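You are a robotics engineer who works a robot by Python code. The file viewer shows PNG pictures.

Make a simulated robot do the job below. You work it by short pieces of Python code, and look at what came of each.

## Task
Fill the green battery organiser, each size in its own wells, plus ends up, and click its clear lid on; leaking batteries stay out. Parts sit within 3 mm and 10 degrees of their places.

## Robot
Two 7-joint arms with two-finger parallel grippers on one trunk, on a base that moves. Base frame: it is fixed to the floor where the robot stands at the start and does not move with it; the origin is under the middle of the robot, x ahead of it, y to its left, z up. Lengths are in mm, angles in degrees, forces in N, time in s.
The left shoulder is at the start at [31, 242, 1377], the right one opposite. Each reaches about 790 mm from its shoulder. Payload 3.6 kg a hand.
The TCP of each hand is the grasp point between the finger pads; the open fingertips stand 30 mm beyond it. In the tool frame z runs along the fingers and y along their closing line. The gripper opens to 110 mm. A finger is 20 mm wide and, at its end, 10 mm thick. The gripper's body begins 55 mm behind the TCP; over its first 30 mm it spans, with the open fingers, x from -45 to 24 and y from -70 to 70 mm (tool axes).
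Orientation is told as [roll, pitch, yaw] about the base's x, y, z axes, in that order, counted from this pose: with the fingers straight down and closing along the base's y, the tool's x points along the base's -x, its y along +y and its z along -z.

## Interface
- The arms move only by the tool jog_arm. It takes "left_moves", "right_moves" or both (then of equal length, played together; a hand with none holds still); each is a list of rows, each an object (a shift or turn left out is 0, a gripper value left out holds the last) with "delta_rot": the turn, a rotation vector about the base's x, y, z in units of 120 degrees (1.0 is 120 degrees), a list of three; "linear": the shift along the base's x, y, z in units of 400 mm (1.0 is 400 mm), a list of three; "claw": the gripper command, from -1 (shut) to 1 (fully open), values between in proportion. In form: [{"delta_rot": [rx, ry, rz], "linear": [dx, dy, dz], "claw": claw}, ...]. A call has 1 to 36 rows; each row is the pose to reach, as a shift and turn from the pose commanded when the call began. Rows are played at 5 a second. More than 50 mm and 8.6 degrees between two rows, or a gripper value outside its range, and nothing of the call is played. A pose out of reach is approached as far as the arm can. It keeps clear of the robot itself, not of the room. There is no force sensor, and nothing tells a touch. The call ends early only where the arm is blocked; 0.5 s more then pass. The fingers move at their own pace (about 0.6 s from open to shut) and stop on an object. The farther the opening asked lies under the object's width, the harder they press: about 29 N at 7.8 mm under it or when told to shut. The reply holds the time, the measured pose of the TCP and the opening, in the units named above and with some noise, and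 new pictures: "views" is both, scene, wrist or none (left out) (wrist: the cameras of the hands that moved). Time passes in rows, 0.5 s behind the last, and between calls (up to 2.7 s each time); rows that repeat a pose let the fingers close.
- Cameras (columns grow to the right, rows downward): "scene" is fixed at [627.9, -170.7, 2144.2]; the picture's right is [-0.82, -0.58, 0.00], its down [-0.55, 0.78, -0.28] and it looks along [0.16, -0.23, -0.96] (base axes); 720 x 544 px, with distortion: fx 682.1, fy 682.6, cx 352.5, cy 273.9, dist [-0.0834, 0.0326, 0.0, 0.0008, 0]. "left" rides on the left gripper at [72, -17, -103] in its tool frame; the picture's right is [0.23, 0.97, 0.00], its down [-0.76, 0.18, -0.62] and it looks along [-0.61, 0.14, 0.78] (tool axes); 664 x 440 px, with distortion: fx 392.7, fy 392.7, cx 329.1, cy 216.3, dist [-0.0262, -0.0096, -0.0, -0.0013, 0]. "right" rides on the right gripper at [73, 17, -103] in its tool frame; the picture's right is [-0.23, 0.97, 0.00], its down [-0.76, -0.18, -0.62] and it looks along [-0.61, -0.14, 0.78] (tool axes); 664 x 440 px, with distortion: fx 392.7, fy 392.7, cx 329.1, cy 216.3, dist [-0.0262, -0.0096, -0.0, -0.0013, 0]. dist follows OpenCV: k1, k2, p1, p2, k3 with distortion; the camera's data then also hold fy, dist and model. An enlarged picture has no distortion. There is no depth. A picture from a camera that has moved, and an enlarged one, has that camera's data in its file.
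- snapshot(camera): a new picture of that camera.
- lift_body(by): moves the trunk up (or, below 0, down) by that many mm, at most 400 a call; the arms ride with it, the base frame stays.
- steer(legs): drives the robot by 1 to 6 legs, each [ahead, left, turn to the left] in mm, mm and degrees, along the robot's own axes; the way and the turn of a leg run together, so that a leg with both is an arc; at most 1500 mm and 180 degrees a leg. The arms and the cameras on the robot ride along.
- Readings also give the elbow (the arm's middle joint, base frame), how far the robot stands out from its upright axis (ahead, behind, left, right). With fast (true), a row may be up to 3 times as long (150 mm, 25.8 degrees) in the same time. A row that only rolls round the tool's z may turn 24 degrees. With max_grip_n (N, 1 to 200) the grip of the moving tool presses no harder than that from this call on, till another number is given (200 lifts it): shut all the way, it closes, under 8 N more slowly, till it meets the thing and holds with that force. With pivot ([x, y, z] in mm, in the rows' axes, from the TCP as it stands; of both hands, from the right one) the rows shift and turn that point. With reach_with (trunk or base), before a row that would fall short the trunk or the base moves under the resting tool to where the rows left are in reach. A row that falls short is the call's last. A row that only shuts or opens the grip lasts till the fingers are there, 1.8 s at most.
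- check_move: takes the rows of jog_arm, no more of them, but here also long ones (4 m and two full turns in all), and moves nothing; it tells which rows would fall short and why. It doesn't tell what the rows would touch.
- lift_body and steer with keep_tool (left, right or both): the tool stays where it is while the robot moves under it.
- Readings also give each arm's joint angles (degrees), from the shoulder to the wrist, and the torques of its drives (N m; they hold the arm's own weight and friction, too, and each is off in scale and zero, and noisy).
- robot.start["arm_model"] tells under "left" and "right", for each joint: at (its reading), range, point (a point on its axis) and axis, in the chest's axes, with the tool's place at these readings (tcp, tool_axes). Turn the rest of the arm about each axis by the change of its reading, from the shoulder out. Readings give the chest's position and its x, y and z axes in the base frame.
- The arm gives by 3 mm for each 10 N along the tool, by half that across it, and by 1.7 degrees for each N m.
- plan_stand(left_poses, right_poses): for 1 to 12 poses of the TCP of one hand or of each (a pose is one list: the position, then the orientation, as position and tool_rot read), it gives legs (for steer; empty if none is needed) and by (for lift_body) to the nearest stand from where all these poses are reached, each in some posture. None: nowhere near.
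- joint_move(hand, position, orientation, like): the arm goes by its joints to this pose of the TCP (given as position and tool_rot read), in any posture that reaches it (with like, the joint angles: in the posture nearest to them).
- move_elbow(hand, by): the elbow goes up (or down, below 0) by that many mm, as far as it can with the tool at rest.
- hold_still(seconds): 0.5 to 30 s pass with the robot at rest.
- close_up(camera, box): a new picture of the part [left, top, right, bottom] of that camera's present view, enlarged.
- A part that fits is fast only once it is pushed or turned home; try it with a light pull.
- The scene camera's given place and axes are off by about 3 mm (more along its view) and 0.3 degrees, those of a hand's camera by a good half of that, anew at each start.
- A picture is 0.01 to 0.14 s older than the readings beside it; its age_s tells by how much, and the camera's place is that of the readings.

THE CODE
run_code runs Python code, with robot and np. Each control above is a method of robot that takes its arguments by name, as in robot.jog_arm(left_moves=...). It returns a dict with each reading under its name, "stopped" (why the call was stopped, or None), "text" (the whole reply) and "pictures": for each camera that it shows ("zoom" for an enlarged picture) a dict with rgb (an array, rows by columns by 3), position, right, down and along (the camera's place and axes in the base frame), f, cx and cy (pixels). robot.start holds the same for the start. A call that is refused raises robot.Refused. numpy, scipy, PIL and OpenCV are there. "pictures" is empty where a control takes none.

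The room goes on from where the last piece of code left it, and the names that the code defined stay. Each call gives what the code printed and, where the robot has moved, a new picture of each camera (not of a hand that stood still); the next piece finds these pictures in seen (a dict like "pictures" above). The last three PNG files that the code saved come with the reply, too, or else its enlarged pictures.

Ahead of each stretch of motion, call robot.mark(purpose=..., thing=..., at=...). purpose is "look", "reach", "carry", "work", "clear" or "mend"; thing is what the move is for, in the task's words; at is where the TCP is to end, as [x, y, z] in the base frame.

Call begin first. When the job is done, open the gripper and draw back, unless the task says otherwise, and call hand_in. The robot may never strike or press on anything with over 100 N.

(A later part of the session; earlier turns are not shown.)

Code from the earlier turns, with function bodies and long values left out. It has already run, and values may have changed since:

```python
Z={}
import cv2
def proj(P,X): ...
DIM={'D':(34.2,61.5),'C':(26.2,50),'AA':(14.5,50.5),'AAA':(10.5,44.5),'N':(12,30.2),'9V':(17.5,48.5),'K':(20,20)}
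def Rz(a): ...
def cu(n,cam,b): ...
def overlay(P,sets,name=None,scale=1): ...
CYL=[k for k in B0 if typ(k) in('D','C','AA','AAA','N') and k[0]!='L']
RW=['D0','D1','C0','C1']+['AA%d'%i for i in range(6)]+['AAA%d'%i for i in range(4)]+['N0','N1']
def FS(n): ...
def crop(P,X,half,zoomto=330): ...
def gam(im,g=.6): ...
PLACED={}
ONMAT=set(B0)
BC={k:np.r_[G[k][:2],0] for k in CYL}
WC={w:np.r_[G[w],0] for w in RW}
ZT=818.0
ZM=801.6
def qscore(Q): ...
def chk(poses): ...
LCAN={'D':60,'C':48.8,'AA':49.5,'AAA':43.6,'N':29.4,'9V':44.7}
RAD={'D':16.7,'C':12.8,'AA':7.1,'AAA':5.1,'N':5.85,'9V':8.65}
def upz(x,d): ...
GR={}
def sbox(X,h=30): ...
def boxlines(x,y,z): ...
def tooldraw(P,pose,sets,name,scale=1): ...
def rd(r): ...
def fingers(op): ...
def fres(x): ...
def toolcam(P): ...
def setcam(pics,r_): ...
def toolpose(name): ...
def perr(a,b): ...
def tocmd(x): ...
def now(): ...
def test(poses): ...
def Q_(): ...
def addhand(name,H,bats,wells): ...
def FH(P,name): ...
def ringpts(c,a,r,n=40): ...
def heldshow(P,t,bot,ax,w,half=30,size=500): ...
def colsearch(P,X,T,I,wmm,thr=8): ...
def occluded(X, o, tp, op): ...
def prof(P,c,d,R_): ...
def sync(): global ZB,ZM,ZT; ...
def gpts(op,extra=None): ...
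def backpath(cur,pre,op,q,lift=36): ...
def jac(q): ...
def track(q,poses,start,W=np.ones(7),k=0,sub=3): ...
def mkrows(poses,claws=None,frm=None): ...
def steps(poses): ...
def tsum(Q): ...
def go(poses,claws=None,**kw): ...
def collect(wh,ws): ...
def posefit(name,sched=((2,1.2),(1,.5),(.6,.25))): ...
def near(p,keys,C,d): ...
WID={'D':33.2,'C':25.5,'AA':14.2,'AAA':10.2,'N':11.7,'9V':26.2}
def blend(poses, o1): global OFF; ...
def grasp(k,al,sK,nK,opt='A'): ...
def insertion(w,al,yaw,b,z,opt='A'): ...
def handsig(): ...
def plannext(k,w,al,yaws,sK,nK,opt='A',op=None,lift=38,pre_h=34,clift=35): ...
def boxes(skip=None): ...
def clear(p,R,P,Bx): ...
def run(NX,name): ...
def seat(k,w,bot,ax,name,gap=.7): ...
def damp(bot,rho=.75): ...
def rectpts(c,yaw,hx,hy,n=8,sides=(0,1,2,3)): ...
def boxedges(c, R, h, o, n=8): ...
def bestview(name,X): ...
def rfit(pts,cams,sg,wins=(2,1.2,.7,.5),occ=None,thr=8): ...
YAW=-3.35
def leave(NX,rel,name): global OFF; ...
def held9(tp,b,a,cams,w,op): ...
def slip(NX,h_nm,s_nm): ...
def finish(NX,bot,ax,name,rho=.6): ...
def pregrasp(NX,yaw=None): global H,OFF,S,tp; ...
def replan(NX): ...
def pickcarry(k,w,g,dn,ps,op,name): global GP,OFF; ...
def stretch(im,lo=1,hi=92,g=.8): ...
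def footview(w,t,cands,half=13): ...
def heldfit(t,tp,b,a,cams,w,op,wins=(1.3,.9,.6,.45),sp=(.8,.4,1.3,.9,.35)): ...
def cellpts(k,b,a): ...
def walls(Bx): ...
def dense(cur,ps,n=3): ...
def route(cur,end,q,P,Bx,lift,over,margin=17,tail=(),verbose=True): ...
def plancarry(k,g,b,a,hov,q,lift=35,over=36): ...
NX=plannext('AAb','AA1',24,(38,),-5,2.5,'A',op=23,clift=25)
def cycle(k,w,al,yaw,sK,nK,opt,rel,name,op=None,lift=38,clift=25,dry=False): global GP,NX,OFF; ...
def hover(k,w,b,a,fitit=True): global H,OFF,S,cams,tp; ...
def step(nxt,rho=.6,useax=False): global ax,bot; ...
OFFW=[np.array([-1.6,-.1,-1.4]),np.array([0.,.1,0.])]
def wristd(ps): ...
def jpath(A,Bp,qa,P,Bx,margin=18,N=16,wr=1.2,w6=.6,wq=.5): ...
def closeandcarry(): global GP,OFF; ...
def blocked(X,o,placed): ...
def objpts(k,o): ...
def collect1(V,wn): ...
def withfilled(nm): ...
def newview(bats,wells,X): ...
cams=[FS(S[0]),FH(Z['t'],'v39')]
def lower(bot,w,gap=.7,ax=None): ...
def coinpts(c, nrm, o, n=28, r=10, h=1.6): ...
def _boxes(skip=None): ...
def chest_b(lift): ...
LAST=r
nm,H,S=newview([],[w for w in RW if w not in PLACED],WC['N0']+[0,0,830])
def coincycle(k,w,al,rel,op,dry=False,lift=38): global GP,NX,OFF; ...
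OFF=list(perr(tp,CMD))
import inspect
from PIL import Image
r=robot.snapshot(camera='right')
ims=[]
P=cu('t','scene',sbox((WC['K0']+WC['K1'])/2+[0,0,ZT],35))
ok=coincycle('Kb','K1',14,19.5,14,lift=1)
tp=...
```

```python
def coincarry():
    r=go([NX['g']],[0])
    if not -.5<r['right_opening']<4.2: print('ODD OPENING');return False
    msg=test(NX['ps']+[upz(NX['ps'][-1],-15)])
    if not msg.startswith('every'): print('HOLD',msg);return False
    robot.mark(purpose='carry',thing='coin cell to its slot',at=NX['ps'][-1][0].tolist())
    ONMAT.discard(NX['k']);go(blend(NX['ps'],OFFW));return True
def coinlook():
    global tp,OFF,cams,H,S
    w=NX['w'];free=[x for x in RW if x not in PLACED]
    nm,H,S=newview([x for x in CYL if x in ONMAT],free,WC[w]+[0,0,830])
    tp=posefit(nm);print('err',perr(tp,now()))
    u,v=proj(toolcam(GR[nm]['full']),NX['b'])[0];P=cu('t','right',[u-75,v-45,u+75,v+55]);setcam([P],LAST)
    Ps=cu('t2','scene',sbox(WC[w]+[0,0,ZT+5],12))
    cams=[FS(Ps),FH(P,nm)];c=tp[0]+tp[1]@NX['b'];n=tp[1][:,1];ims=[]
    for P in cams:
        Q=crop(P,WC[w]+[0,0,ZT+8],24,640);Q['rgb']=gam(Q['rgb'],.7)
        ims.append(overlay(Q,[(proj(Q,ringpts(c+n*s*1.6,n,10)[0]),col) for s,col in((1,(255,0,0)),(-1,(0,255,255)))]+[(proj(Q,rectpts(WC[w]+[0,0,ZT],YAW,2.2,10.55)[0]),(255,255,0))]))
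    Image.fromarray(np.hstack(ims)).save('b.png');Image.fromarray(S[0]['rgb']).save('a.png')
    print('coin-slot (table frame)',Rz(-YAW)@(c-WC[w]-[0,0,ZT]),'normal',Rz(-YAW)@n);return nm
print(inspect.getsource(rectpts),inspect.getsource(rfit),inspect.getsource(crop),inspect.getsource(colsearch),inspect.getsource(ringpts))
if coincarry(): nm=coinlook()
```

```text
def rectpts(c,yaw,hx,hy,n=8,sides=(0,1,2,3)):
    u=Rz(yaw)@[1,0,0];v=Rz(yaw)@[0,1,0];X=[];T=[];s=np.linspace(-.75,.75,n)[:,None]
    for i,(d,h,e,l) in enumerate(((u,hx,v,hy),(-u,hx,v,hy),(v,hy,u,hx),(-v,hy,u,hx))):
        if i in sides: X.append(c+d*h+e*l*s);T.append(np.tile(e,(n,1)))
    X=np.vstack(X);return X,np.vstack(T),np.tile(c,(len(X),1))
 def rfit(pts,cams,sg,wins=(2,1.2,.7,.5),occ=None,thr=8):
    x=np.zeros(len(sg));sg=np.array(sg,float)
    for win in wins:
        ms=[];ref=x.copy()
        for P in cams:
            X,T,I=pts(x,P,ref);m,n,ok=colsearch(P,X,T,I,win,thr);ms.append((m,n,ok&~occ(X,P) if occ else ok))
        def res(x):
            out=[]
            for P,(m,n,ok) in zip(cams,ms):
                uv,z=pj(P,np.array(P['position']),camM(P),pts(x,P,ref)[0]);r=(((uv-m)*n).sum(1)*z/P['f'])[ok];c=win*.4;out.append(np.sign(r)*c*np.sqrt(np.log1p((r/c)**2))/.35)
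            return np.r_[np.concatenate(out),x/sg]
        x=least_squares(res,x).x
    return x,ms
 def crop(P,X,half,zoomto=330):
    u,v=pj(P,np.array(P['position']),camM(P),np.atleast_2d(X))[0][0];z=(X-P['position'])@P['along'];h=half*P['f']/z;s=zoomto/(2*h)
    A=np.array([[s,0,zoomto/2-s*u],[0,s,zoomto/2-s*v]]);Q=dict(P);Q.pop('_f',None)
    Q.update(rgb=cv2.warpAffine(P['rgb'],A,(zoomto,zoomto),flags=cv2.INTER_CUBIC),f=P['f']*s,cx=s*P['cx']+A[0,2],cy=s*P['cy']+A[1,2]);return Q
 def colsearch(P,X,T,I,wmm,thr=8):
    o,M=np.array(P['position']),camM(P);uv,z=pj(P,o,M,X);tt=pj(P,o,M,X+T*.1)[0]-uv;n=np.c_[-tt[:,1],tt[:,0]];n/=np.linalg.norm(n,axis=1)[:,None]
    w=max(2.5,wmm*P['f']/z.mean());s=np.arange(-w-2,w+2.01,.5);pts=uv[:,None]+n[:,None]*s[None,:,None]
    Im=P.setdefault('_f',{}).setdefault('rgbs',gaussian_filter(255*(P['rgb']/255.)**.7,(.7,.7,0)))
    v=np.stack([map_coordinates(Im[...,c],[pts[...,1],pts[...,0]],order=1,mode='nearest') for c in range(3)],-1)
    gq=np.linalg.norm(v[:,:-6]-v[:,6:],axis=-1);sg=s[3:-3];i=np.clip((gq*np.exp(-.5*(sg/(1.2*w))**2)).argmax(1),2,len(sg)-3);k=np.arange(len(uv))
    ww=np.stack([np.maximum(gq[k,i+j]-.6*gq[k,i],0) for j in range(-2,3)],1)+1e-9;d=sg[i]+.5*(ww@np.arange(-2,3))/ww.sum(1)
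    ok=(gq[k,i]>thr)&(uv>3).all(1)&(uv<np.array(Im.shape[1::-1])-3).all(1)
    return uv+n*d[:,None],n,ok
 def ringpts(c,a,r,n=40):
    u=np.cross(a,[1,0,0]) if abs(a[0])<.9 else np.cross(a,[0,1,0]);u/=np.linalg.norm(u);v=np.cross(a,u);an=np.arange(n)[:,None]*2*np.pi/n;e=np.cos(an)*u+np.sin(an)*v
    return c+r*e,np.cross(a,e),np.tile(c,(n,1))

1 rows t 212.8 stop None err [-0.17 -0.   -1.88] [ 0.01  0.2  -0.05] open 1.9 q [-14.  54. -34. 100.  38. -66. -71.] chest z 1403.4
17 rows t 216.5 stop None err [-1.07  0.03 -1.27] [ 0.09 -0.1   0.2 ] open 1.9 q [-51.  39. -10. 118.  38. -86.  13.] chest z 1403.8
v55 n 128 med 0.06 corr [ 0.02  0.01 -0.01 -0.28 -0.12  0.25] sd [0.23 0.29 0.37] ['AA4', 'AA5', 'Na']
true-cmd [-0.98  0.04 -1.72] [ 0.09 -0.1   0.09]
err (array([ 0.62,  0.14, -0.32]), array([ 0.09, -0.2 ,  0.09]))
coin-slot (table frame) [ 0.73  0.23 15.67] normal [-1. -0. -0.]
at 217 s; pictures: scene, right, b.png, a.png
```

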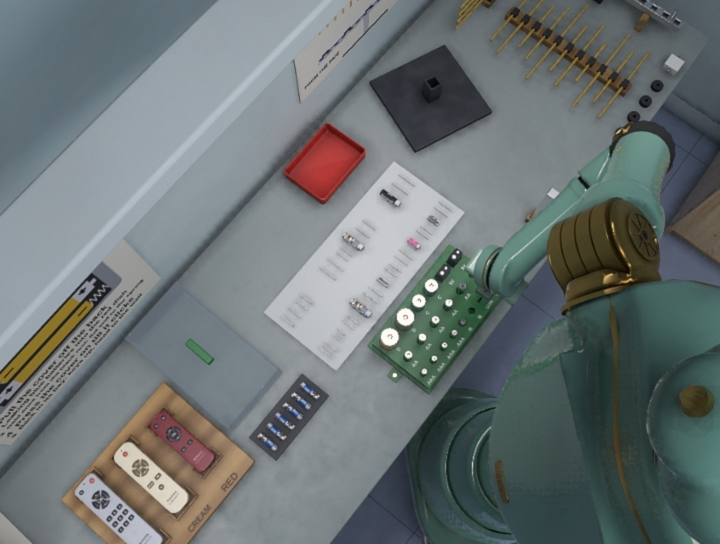

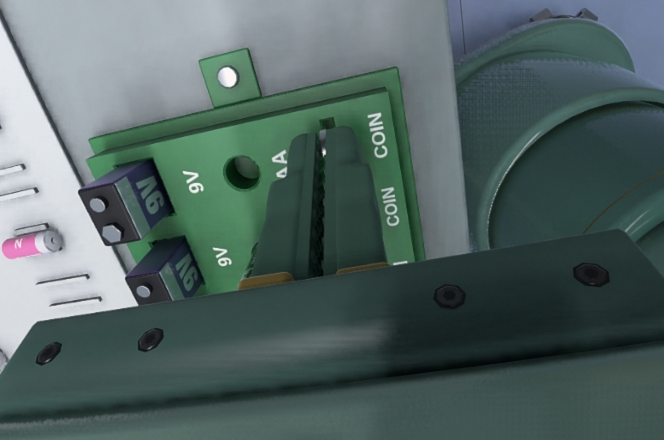

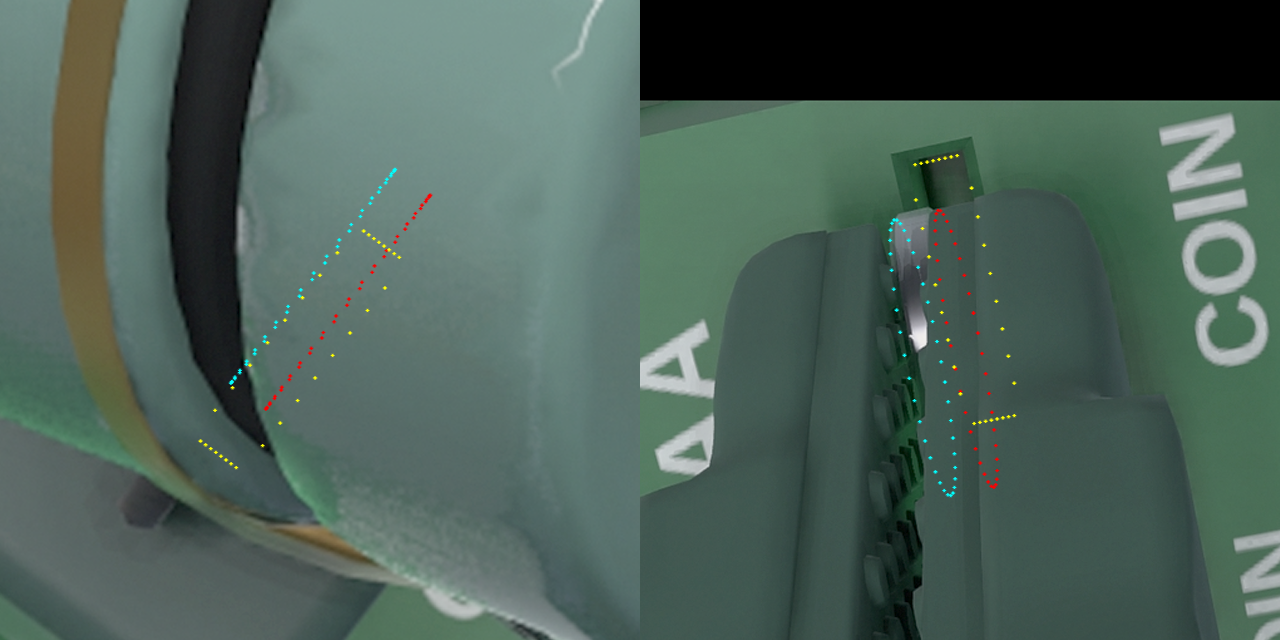

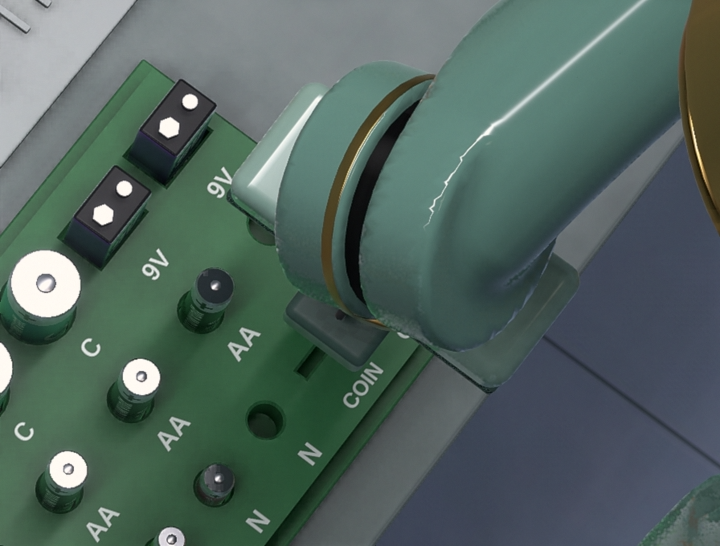

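```python
def coinseat(tp,db=(0,0,0),rho=.7,ze=1.2):
    global OFF
    w=NX['w'];c=tp[0]+tp[1]@(NX['b']+np.array(db));cur=now()
    d=(tp[0]-cur[0]);c=c-(1-rho)*d*[1,1,0]
    rel=cur[0]-c
    low=[(WC[w]+[0,0,ZT+z]+rel,cur[1]) for z in(13,11,8,4.5,2.3,ze)]
    robot.mark(purpose='carry',thing='coin cell into its slot',at=low[-1][0].tolist())
    go(low);PLACED[w]=NX['k'];return coinlook()
nm=coinseat(tp,(.5,0,-.3),ze=1.5)
```

```text
6 rows t 218.0 stop None err [-1.33 -0.04 -0.59] [ 0.09 -0.1   0.2 ] open 1.9 q [-49.  38. -12. 114.  36. -84.  11.] chest z 1403.8
v56 n 109 med 0.05 corr [ 0.01  0.03  0.   -0.5   0.19  0.66] sd [0.23 0.28 0.38] ['AA4', 'AA5', 'Na']
true-cmd [-0.82  0.46 -1.73] [ 0.14 -0.04  0.15]
err (array([ 0.78,  0.56, -0.33]), array([ 0.14, -0.14,  0.15]))
coin-slot (table frame) [0.29 0.92 1.07] normal [-1. -0. -0.]
at 218 s; pictures: scene, right, b.png, a.png
```

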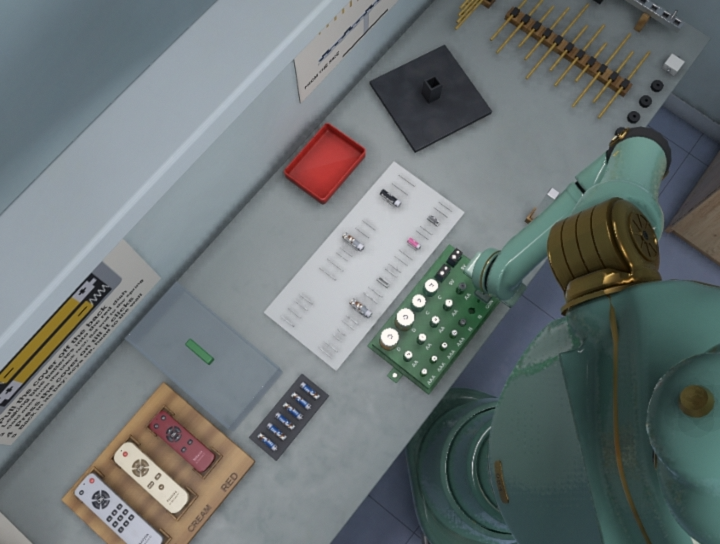

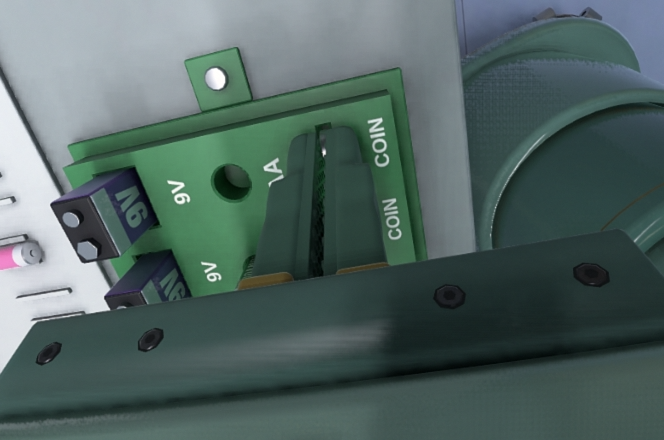

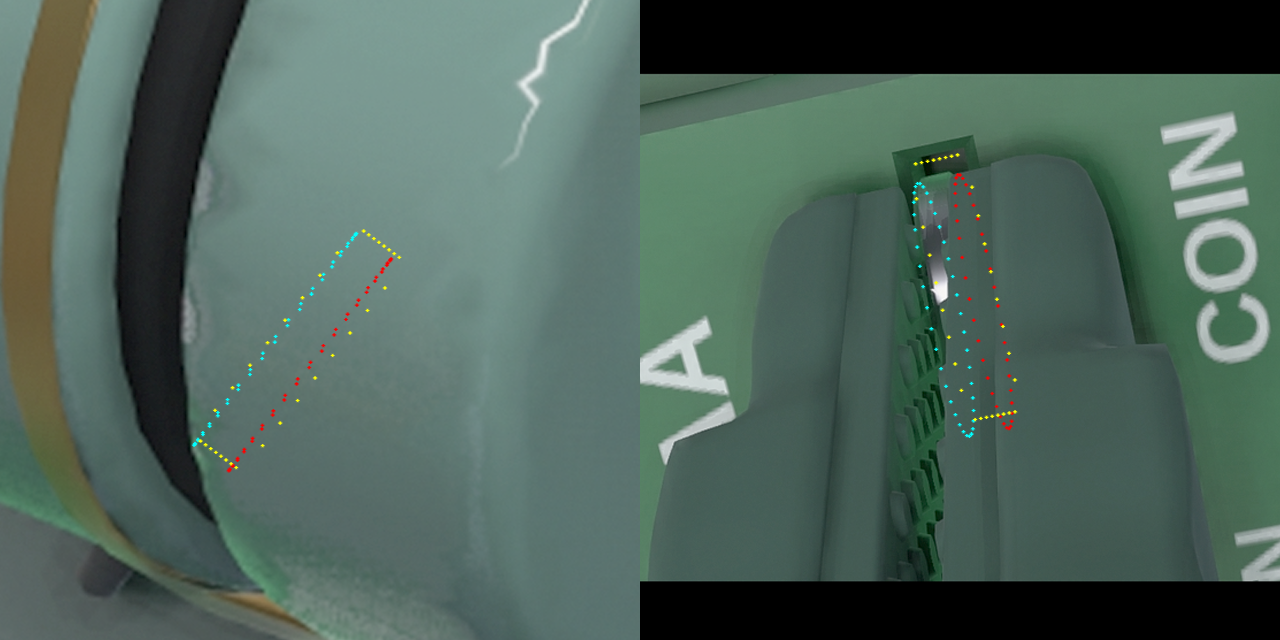

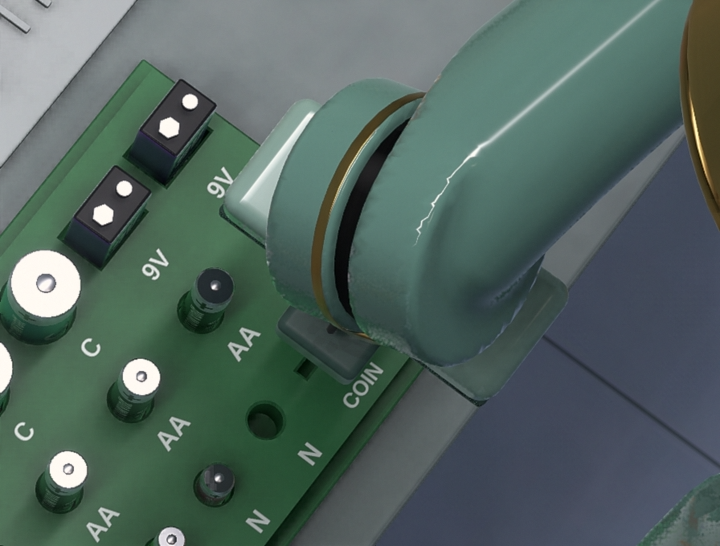

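```python
cycle('Na','N1',30,30,-2,1.6,'A',12,'N battery',dry=True)
for yaw in (10,45):
    cycle('Na','N1',30,yaw,-2,1.6,'A',12,'N battery',dry=True)
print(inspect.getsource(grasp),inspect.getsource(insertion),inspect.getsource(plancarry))
```

```text
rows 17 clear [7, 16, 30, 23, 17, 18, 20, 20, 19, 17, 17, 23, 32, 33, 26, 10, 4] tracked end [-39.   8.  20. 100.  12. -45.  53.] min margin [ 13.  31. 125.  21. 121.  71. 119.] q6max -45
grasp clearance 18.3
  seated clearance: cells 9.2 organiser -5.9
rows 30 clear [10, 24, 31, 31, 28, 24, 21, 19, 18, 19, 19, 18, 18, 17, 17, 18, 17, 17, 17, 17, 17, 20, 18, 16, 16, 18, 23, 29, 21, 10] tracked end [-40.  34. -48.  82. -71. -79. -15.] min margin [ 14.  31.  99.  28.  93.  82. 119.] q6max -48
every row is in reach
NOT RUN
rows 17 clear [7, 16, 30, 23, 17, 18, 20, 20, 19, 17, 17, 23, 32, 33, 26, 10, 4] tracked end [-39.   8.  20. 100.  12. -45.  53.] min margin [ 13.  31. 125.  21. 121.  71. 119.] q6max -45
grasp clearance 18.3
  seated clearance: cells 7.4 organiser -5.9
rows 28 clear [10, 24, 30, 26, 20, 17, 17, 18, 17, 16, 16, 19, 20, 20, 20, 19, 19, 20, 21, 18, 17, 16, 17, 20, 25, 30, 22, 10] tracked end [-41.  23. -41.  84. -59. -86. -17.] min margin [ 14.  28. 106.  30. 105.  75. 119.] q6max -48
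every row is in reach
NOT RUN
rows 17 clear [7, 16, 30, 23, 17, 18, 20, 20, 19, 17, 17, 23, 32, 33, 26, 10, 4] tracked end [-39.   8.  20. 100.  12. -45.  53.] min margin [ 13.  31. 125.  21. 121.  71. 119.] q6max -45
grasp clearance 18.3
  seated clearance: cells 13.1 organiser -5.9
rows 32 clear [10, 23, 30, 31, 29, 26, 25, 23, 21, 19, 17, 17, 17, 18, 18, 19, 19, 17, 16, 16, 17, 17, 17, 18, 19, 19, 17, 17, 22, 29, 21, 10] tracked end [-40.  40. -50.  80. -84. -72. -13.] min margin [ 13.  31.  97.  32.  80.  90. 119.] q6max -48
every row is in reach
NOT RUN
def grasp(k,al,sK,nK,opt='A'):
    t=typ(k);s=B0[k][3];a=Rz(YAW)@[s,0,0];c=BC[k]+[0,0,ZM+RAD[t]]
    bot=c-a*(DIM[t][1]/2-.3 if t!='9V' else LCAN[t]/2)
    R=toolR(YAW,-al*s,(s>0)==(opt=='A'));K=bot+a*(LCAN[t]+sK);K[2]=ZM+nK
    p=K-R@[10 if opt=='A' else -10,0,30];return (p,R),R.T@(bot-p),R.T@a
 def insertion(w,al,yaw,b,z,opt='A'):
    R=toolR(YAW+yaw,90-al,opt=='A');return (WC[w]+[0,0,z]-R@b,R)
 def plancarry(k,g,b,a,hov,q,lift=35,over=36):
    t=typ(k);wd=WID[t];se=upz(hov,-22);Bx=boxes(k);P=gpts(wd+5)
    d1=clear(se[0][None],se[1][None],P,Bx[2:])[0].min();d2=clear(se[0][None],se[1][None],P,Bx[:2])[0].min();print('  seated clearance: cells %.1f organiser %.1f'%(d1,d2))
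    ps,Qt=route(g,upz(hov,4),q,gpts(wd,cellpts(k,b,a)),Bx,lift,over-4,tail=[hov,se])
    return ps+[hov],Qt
at 218 s; pictures: scene
```

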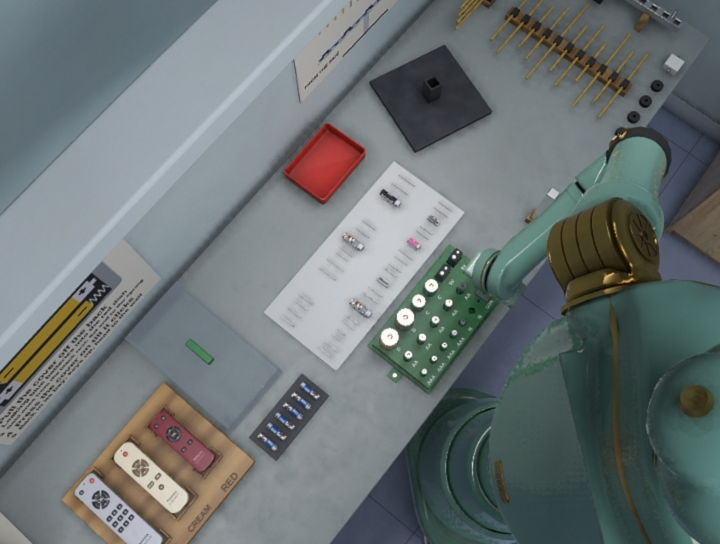

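```python
for al,yaw,sK in((34,15,-.7),(37,15,-1)):
    cycle('Na','N1',al,yaw,sK,1.6,'A',12,'N battery',dry=True)
print(LCAN,RAD)
```

```text
rows 18 clear [7, 15, 28, 26, 18, 17, 17, 18, 16, 16, 19, 26, 29, 30, 28, 25, 9, 4] tracked end [-39.   5.  22.  99.   5. -39.  52.] min margin [ 13.  28. 125.  21. 124.  70. 120.] q6max -39
grasp clearance 13.7
  seated clearance: cells 7.4 organiser -3.9
rows 29 clear [10, 24, 31, 29, 28, 24, 21, 19, 19, 20, 17, 17, 17, 18, 18, 17, 17, 17, 17, 18, 21, 18, 16, 16, 19, 24, 30, 22, 10] tracked end [-40.  31. -47.  89. -54. -85. -19.] min margin [ 15.  28. 100.  27. 110.  75. 120.] q6max -42
every row is in reach
NOT RUN
rows 18 clear [7, 15, 28, 20, 17, 17, 17, 18, 18, 16, 16, 20, 27, 32, 31, 25, 9, 4] tracked end [-39.   4.  21.  98.  -2. -35.  55.] min margin [ 13.  27. 125.  21. 123.  73. 117.] q6max -35
grasp clearance 10.5
  seated clearance: cells 7.4 organiser -3.6
rows 29 clear [10, 23, 29, 25, 23, 21, 21, 20, 17, 16, 17, 20, 18, 17, 17, 17, 17, 17, 18, 18, 21, 20, 17, 16, 18, 24, 29, 22, 10] tracked end [-43.  31. -43.  92. -55. -80. -24.] min margin [ 13.  27. 104.  27. 109.  80. 117.] q6max -38
every row is in reach
NOT RUN
{'D': 60, 'C': 48.8, 'AA': 49.5, 'AAA': 43.6, 'N': 29.4, '9V': 45, 'K': 20} {'D': 16.7, 'C': 12.8, 'AA': 7.1, 'AAA': 5.1, 'N': 5.85, '9V': 8.7, 'K': 10}
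at 218 s; pictures: scene
```

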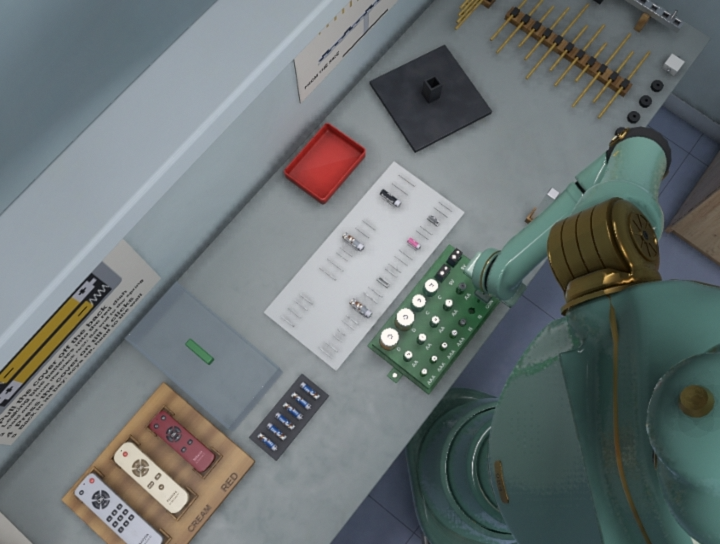

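```python
bot,ax=cycle('Na','N1',34,20,-1,1.6,'A',12,'N battery')
```

```text
rows 18 clear [7, 15, 28, 26, 18, 17, 17, 17, 16, 16, 19, 26, 29, 31, 29, 25, 9, 4] tracked end [-39.   5.  21.  99.   5. -40.  53.] min margin [ 13.  28. 125.  21. 124.  71. 119.] q6max -40
grasp clearance 13.7
  seated clearance: cells 7.7 organiser -4.2
rows 29 clear [10, 23, 30, 27, 24, 23, 22, 19, 17, 16, 16, 18, 21, 21, 18, 17, 17, 18, 17, 17, 18, 18, 20, 17, 17, 20, 28, 22, 10] tracked end [-40.  33. -49.  88. -57. -83. -19.] min margin [ 17.  28.  98.  32. 107.  77. 119.] q6max -42
every row is in reach
21 rows t 222.9 stop None err [-0.67 -0.33 -2.02] [ 0.06 -0.2   0.11] open 20.3 q [-39.   4.  22.  99.   5. -39.  50.] chest z 1403.8
v57 n 16 med 0.04 corr [-0.01  0.02  0.    0.24  0.09  0.01] sd [0.32 0.29 0.6 ] ['Na']
true-cmd [-0.82  0.41 -1.65] [ 0.11 -0.27  0.1 ]
fingertip error [ 0.45  0.5  -0.19]
1 rows t 223.5 stop None err [-0.67 -0.33 -2.32] [-0.02 -0.2   0.05] open 10.8 q [-38.   4.  22.  99.   5. -39.  50.] chest z 1403.8
30 rows t 229.8 stop None err [-0.92  1.78 -0.93] [-0.02 -0.01 -0.23] open 10.8 q [-45.  34. -44.  95. -59. -81. -24.] chest z 1402.1
v58 n 717 med 0.07 corr [-0.03 -0.01  0.04  0.81 -0.05  0.37] sd [0.2  0.21 0.13] ['AA0', 'AA1', 'AA2', 'AA3', 'AA4', 'AA5', 'AAA0', 'AAA1', 'AAA2', 'AAA3', 'C0', 'C1', 'D0', 'D1']
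true-cmd [-0.83  0.38 -1.68] [-0.03 -0.   -0.24]
in-hand x [ 0.33 -0.04 -0.04  0.53 -0.01 -0.12  0.  ] foot-well [0.51 0.29 6.16] lean deg [-0.61 -0.11]
in-hand x [ 0.42  0.05 -0.63  0.47  0.04 -0.11  0.02 -0.16 -0.01] foot-well [0.43 0.19 5.58] lean deg [-0.54 -0.14]
at 230 s; pictures: scene, right, grasp.png, a.png, fit.png
```

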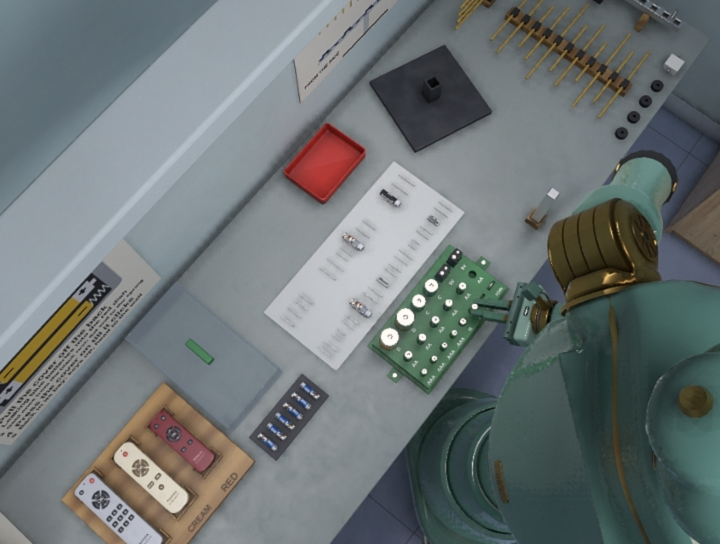

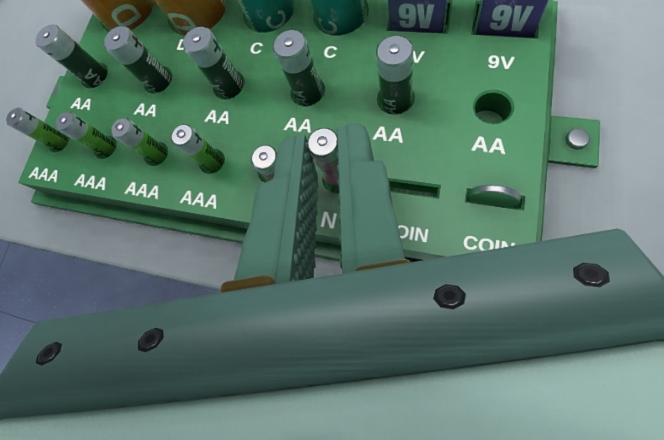

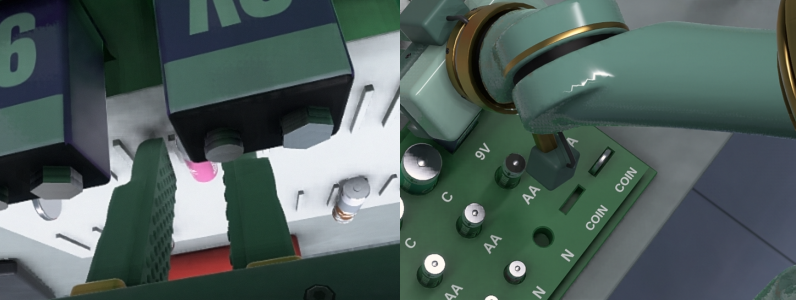

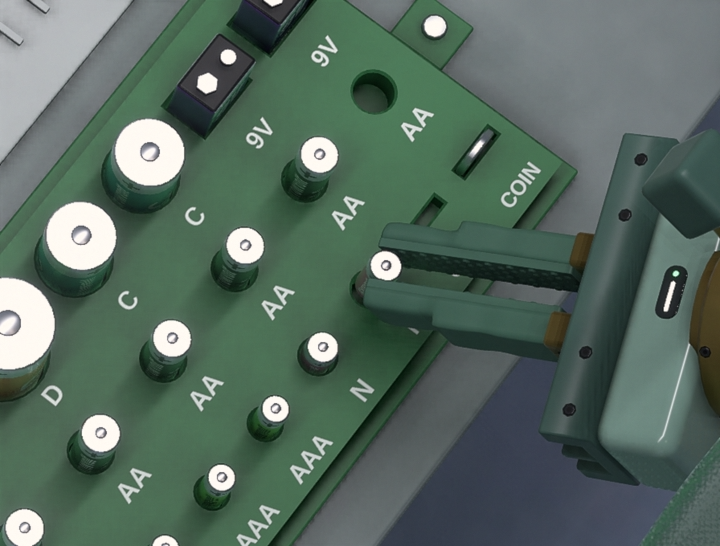

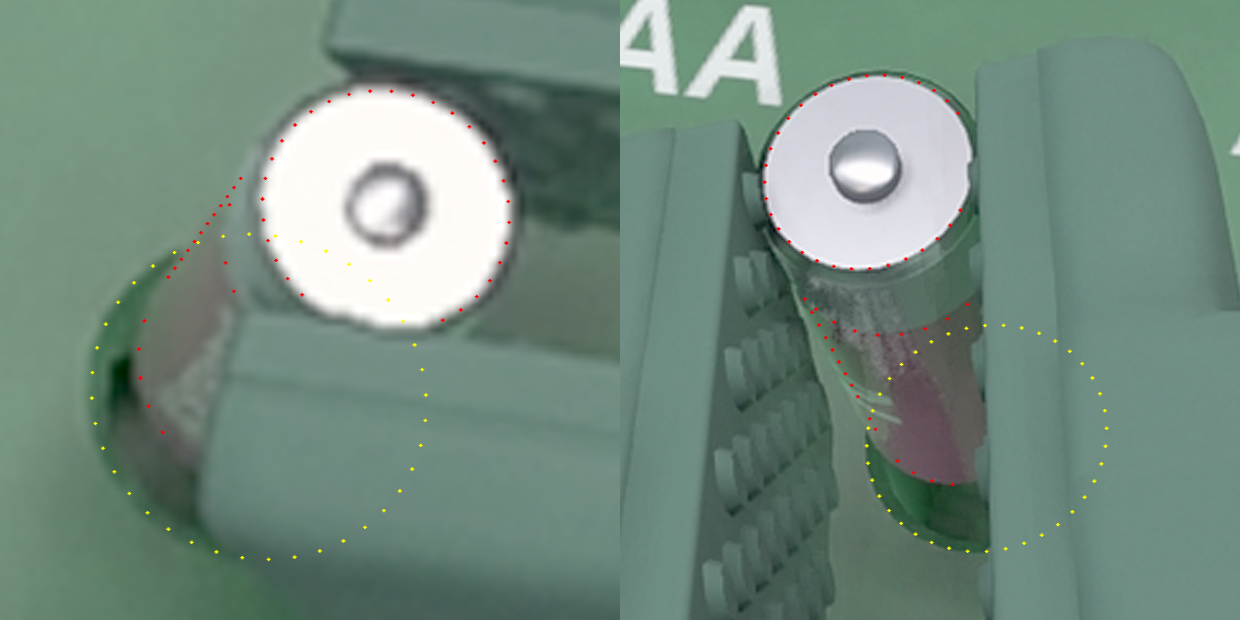

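```python
ok=finish(NX,bot,None,NX['name'],.6);print(ok)
coincycle('Ka','K0',14,18,14,dry=True)
```

```text
foot ends 5.3 above the floor
6 rows t 231.3 stop None err [ 0.5   0.58 -0.38] [-0.08 -0.03 -0.32] open 10.8 q [-43.  32. -44.  91. -60. -80. -22.] chest z 1402.1
v59 n 631 med 0.06 corr [-0.09 -0.08 -0.05  0.56  0.65 -0.16] sd [0.18 0.2  0.15] ['AA0', 'AA1', 'AA2', 'AA3', 'AA4', 'AA5', 'AAA0', 'AAA1', 'AAA2', 'AAA3', 'C0', 'C1', 'D1', 'N0', 'N1']
true-cmd [-0.72 -0.26 -1.05] [-0.02  0.06 -0.27]
seat error [ 0.12 -0.65  0.63]
slip px 0 0 ncc 0.95
True
rows 12 clear [5, 9, 16, 15, 17, 13, 15, 16, 24, 36, 32, 21] tracked end [-34.  74. -39.  95.  15. -32. -55.] min margin [ 13.  56. 103.  37. 105.  82. 117.] q6max -32
grasp clearance 47.49124947729723
seated clearance 12.783939388802576 2.3999999999999773
rows 16 clear [8, 20, 22, 21, 16, 17, 18, 16, 16, 17, 18, 20, 19, 21, 22, 10] tracked end [-39.  45. -24. 115.  40. -87.  24.] min margin [ 21.  68. 110.  20. 120.  71. 121.] q6max -33
every row is in reach
NOT RUN
at 231 s; pictures: scene, right, a.png, seat.png
```

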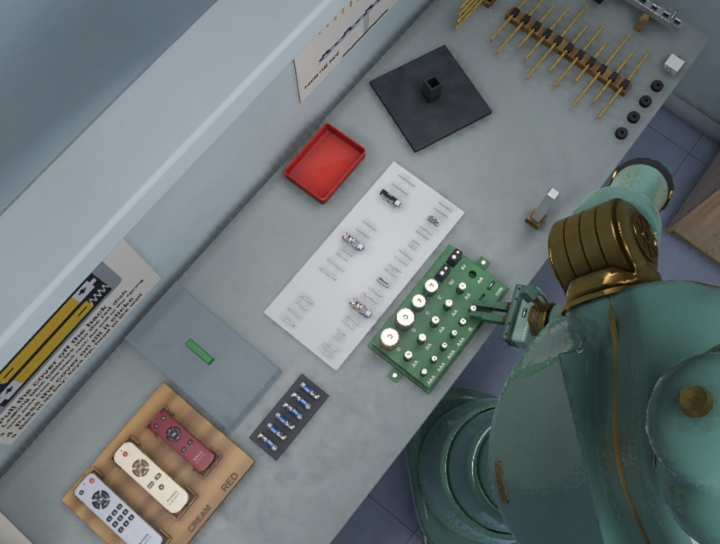

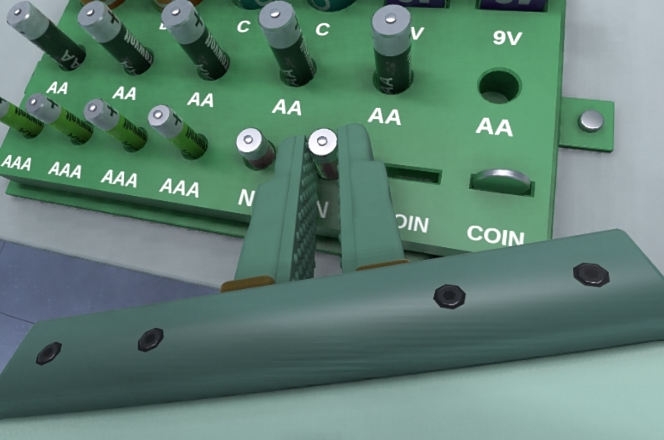

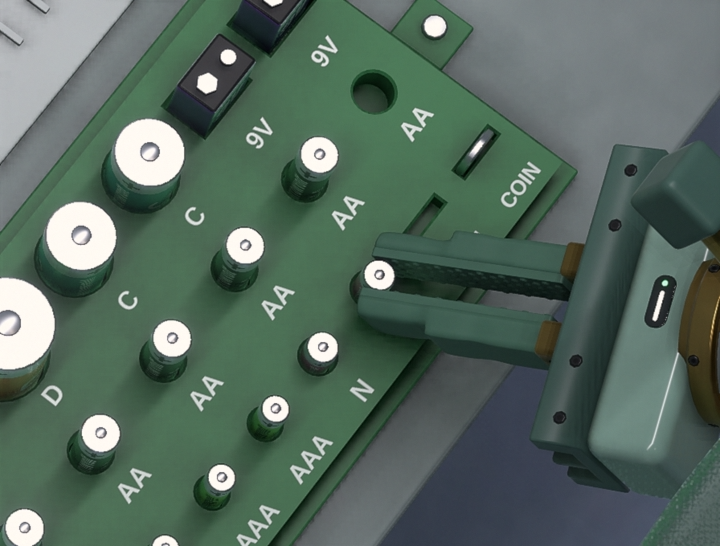

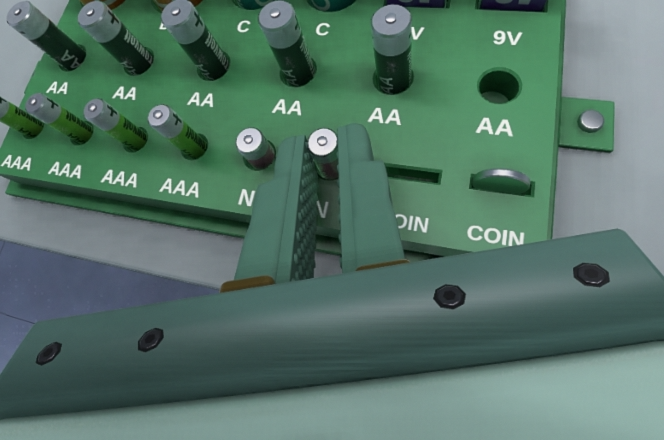

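```python
ok=coincycle('Ka','K0',14,17.6,14)
```

```text
rows 12 clear [5, 9, 16, 15, 17, 13, 15, 16, 24, 36, 32, 21] tracked end [-34.  74. -39.  95.  15. -32. -55.] min margin [ 13.  56. 103.  37. 105.  82. 117.] q6max -32
grasp clearance 47.49124947729723
seated clearance 12.783939388802576 2.3999999999999773
rows 16 clear [8, 20, 22, 21, 16, 17, 18, 16, 16, 17, 18, 20, 19, 21, 22, 10] tracked end [-39.  45. -24. 115.  40. -87.  24.] min margin [ 21.  68. 110.  20. 120.  71. 121.] q6max -33
every row is in reach
15 rows t 234.9 stop None err [0.28 0.61 0.22] [-0.02 -0.2  -0.05] open 13.6 q [-34.  74. -38.  96.  15. -32. -54.] chest z 1402.1
at 235 s; pictures: scene, right, a.png, b.png
```

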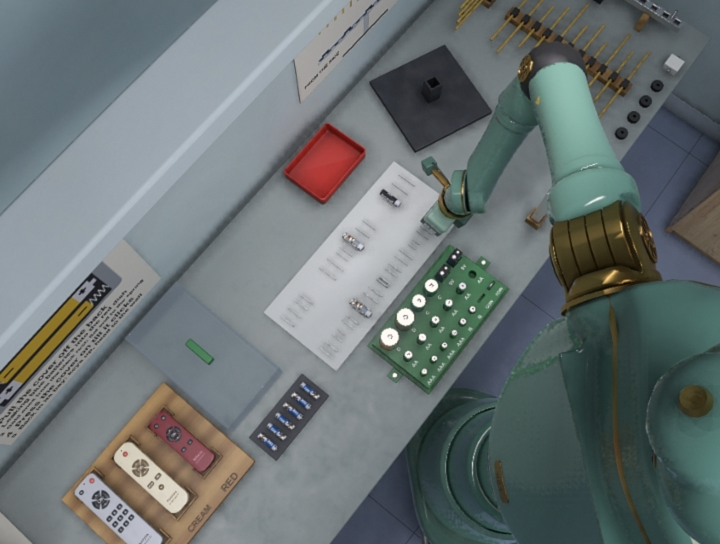

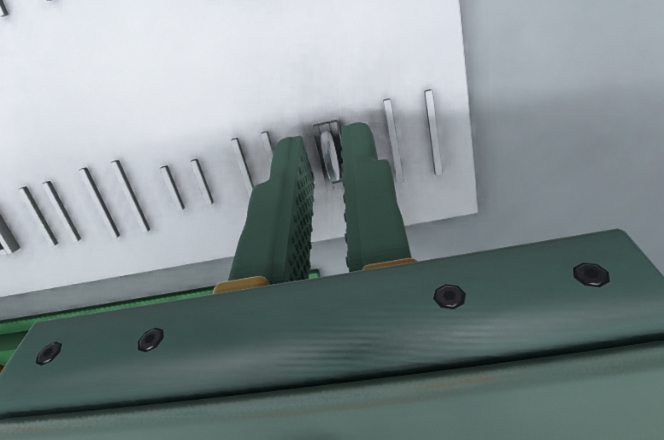

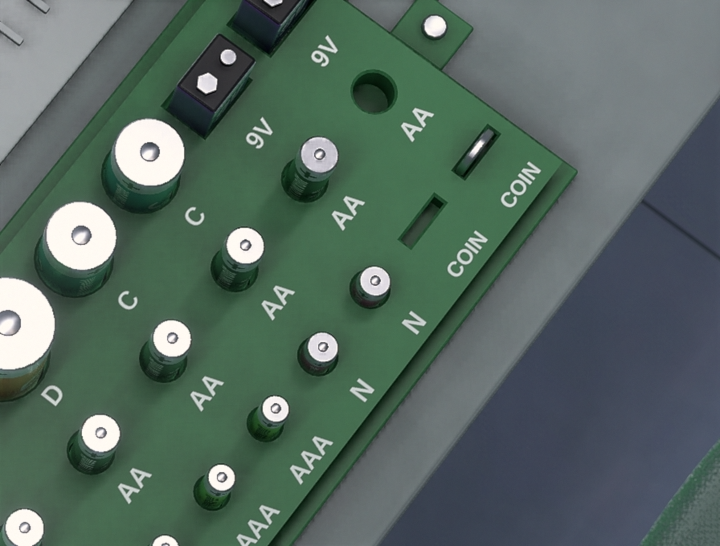

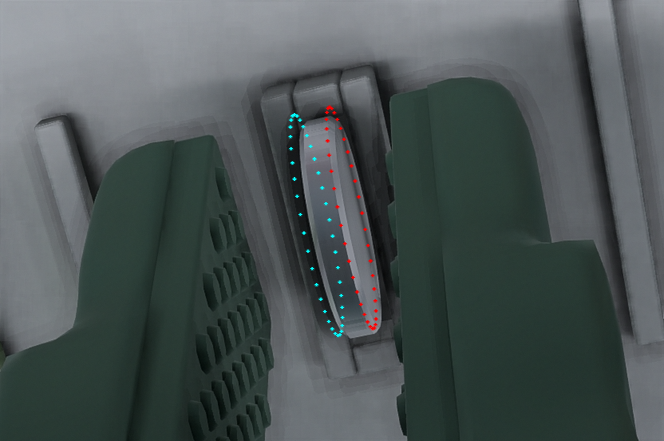

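```python
NX['b']=NX['b']+[-.4,0,.7]
if coincarry(): nm=coinlook()
```

```text
1 rows t 235.5 stop None err [-0.32 -0.59 -0.88] [-0.02 -0.2  -0.05] open 2.1 q [-34.  74. -38.  96.  15. -32. -54.] chest z 1402.1
17 rows t 239.3 stop None err [-2.25  1.08 -0.27] [0.3  0.18 0.23] open 2.1 q [-41.  45. -21. 118.  41. -90.  24.] chest z 1401.8
v61 n 189 med 0.06 corr [ 0.08 -0.02 -0.05 -0.63 -0.82  0.22] sd [0.28 0.29 0.33] ['AA4', 'AA5', 'C1']
true-cmd [-1.76  0.83 -1.54] [0.25 0.22 0.27]
err (array([-0.16,  0.93, -0.14]), array([0.25, 0.12, 0.27]))
coin-slot (table frame) [-0.26  1.28 15.06] normal [-1. -0.  0.]
at 239 s; pictures: scene, right, b.png, a.png
```

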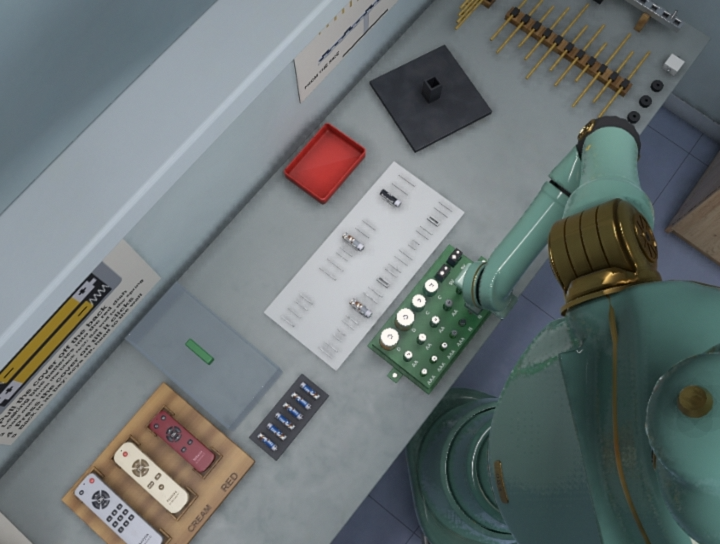

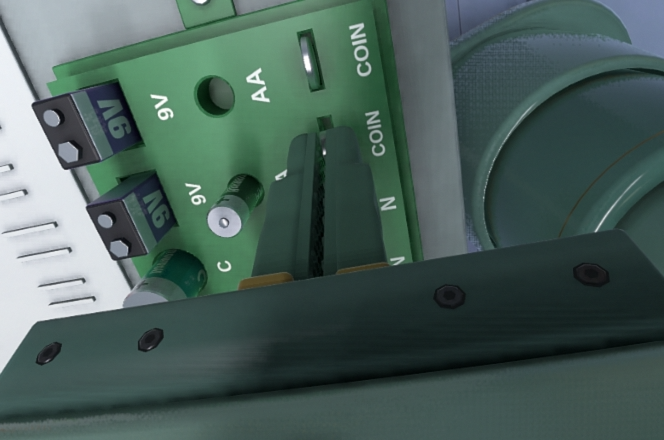

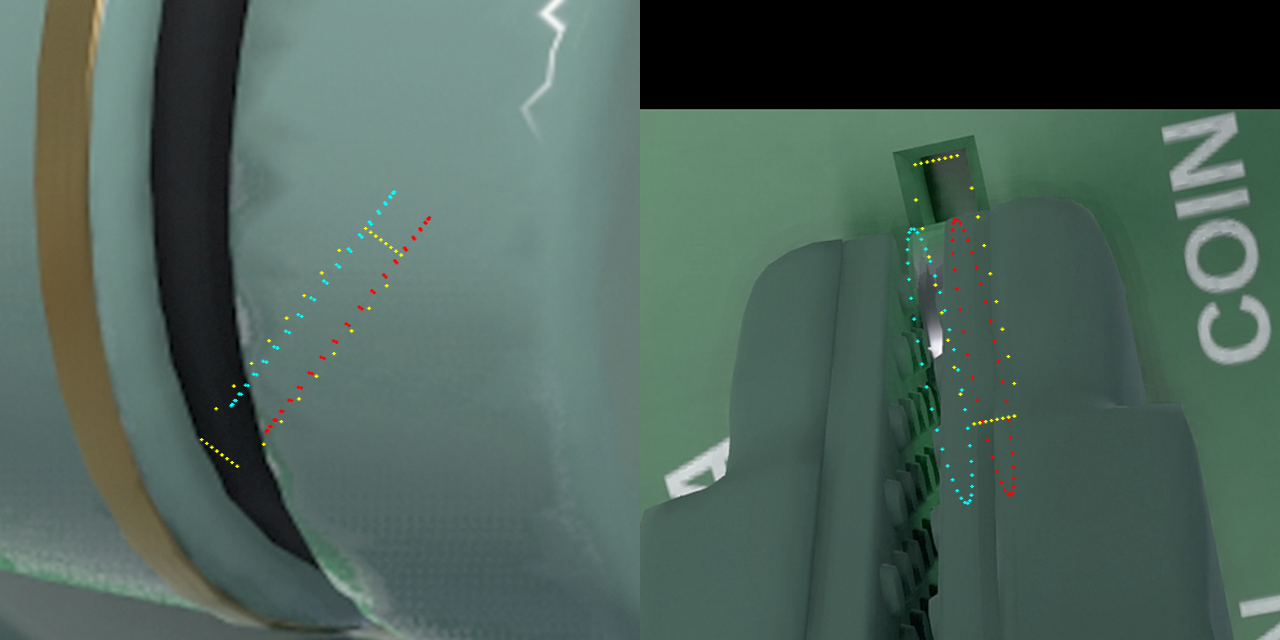

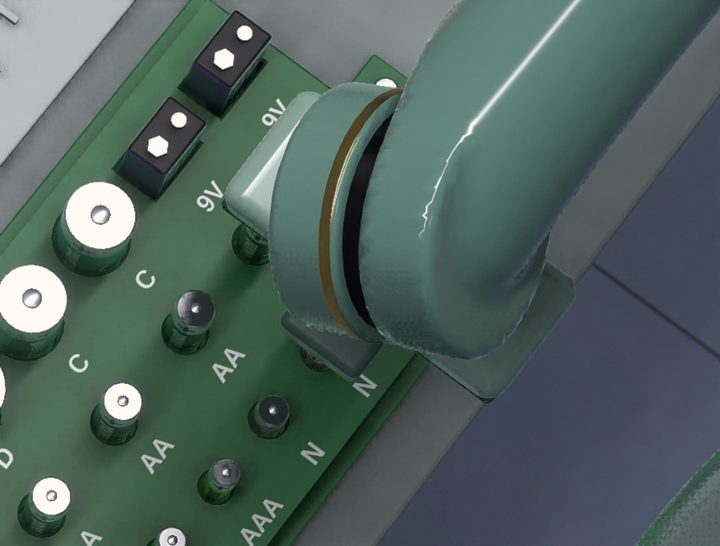

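```python
nm=coinseat(tp,(0,0,0),rho=.9,ze=1.4)
for al,yaw in((28,20),(34,20),(28,35)):
    cycle('AAa','AA5',al,yaw,-5,2.3,'A',12,'AA battery',dry=True)
```

```text
6 rows t 240.7 stop None err [-1.12 -0.82 -1.41] [0.22 0.38 0.08] open 2.1 q [-40.  44. -22. 115.  40. -87.  22.] chest z 1401.8
v62 n 165 med 0.05 corr [-0.02  0.04 -0.09  0.14  0.35  0.18] sd [0.27 0.28 0.33] ['AA4', 'AA5', 'C1']
true-cmd [-1.31 -0.18 -1.23] [0.3  0.39 0.21]
err (array([ 0.29, -0.08,  0.17]), array([0.3 , 0.29, 0.21]))
coin-slot (table frame) [ 0.38 -0.86  1.71] normal [-1.   -0.    0.01]
rows 17 clear [9, 13, 12, 21, 21, 18, 15, 15, 28, 45, 51, 48, 40, 30, 24, 8, 4] tracked end [-35.  29.  17.  85.  29. -42.  54.] min margin [ 14.  52. 126.  20. 117.  72. 116.] q6max -42
grasp clearance 30.0
  seated clearance: cells 14.6 organiser 10.8
rows 30 clear [10, 23, 30, 31, 31, 32, 32, 32, 30, 28, 28, 25, 22, 20, 23, 28, 29, 24, 22, 16, 15, 17, 17, 15, 16, 19, 24, 26, 22, 10] tracked end [-40.  41. -51.  84. -56. -90.  -4.] min margin [ 12.  53.  96.  38. 108.  69. 117.] q6max -45
every row is in reach
NOT RUN
rows 18 clear [8, 14, 13, 20, 22, 24, 20, 16, 16, 28, 45, 54, 51, 40, 30, 23, 8, 4] tracked end [-35.  25.  19.  85.  18. -36.  56.] min margin [ 15.  48. 126.  19. 119.  71. 114.] q6max -36
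grasp clearance 16.2
  seated clearance: cells 16.2 organiser 11.9
rows 30 clear [10, 23, 28, 27, 26, 26, 25, 25, 24, 24, 20, 19, 18, 17, 17, 18, 21, 28, 29, 29, 32, 22, 16, 15, 17, 16, 17, 24, 22, 10] tracked end [-42.  45. -50.  90. -53. -85. -10.] min margin [ 14.  48.  97.  34. 111.  74. 116.] q6max -39
every row is in reach
NOT RUN
rows 17 clear [9, 13, 12, 21, 21, 18, 15, 15, 28, 45, 51, 48, 40, 30, 24, 8, 4] tracked end [-35.  29.  17.  85.  29. -42.  54.] min margin [ 14.  52. 126.  20. 117.  72. 116.] q6max -42
grasp clearance 30.0
  seated clearance: cells 12.7 organiser 10.8
rows 31 clear [10, 23, 30, 30, 31, 32, 32, 33, 33, 28, 27, 27, 24, 23, 23, 25, 28, 28, 28, 26, 19, 15, 16, 17, 18, 16, 16, 19, 24, 22, 10] tracked end [-40.  45. -54.  79. -70. -85.  -1.] min margin [ 14.  53.  93.  36.  94.  75. 117.] q6max -45
every row is in reach
NOT RUN
at 241 s; pictures: scene, right, b.png, a.png
```

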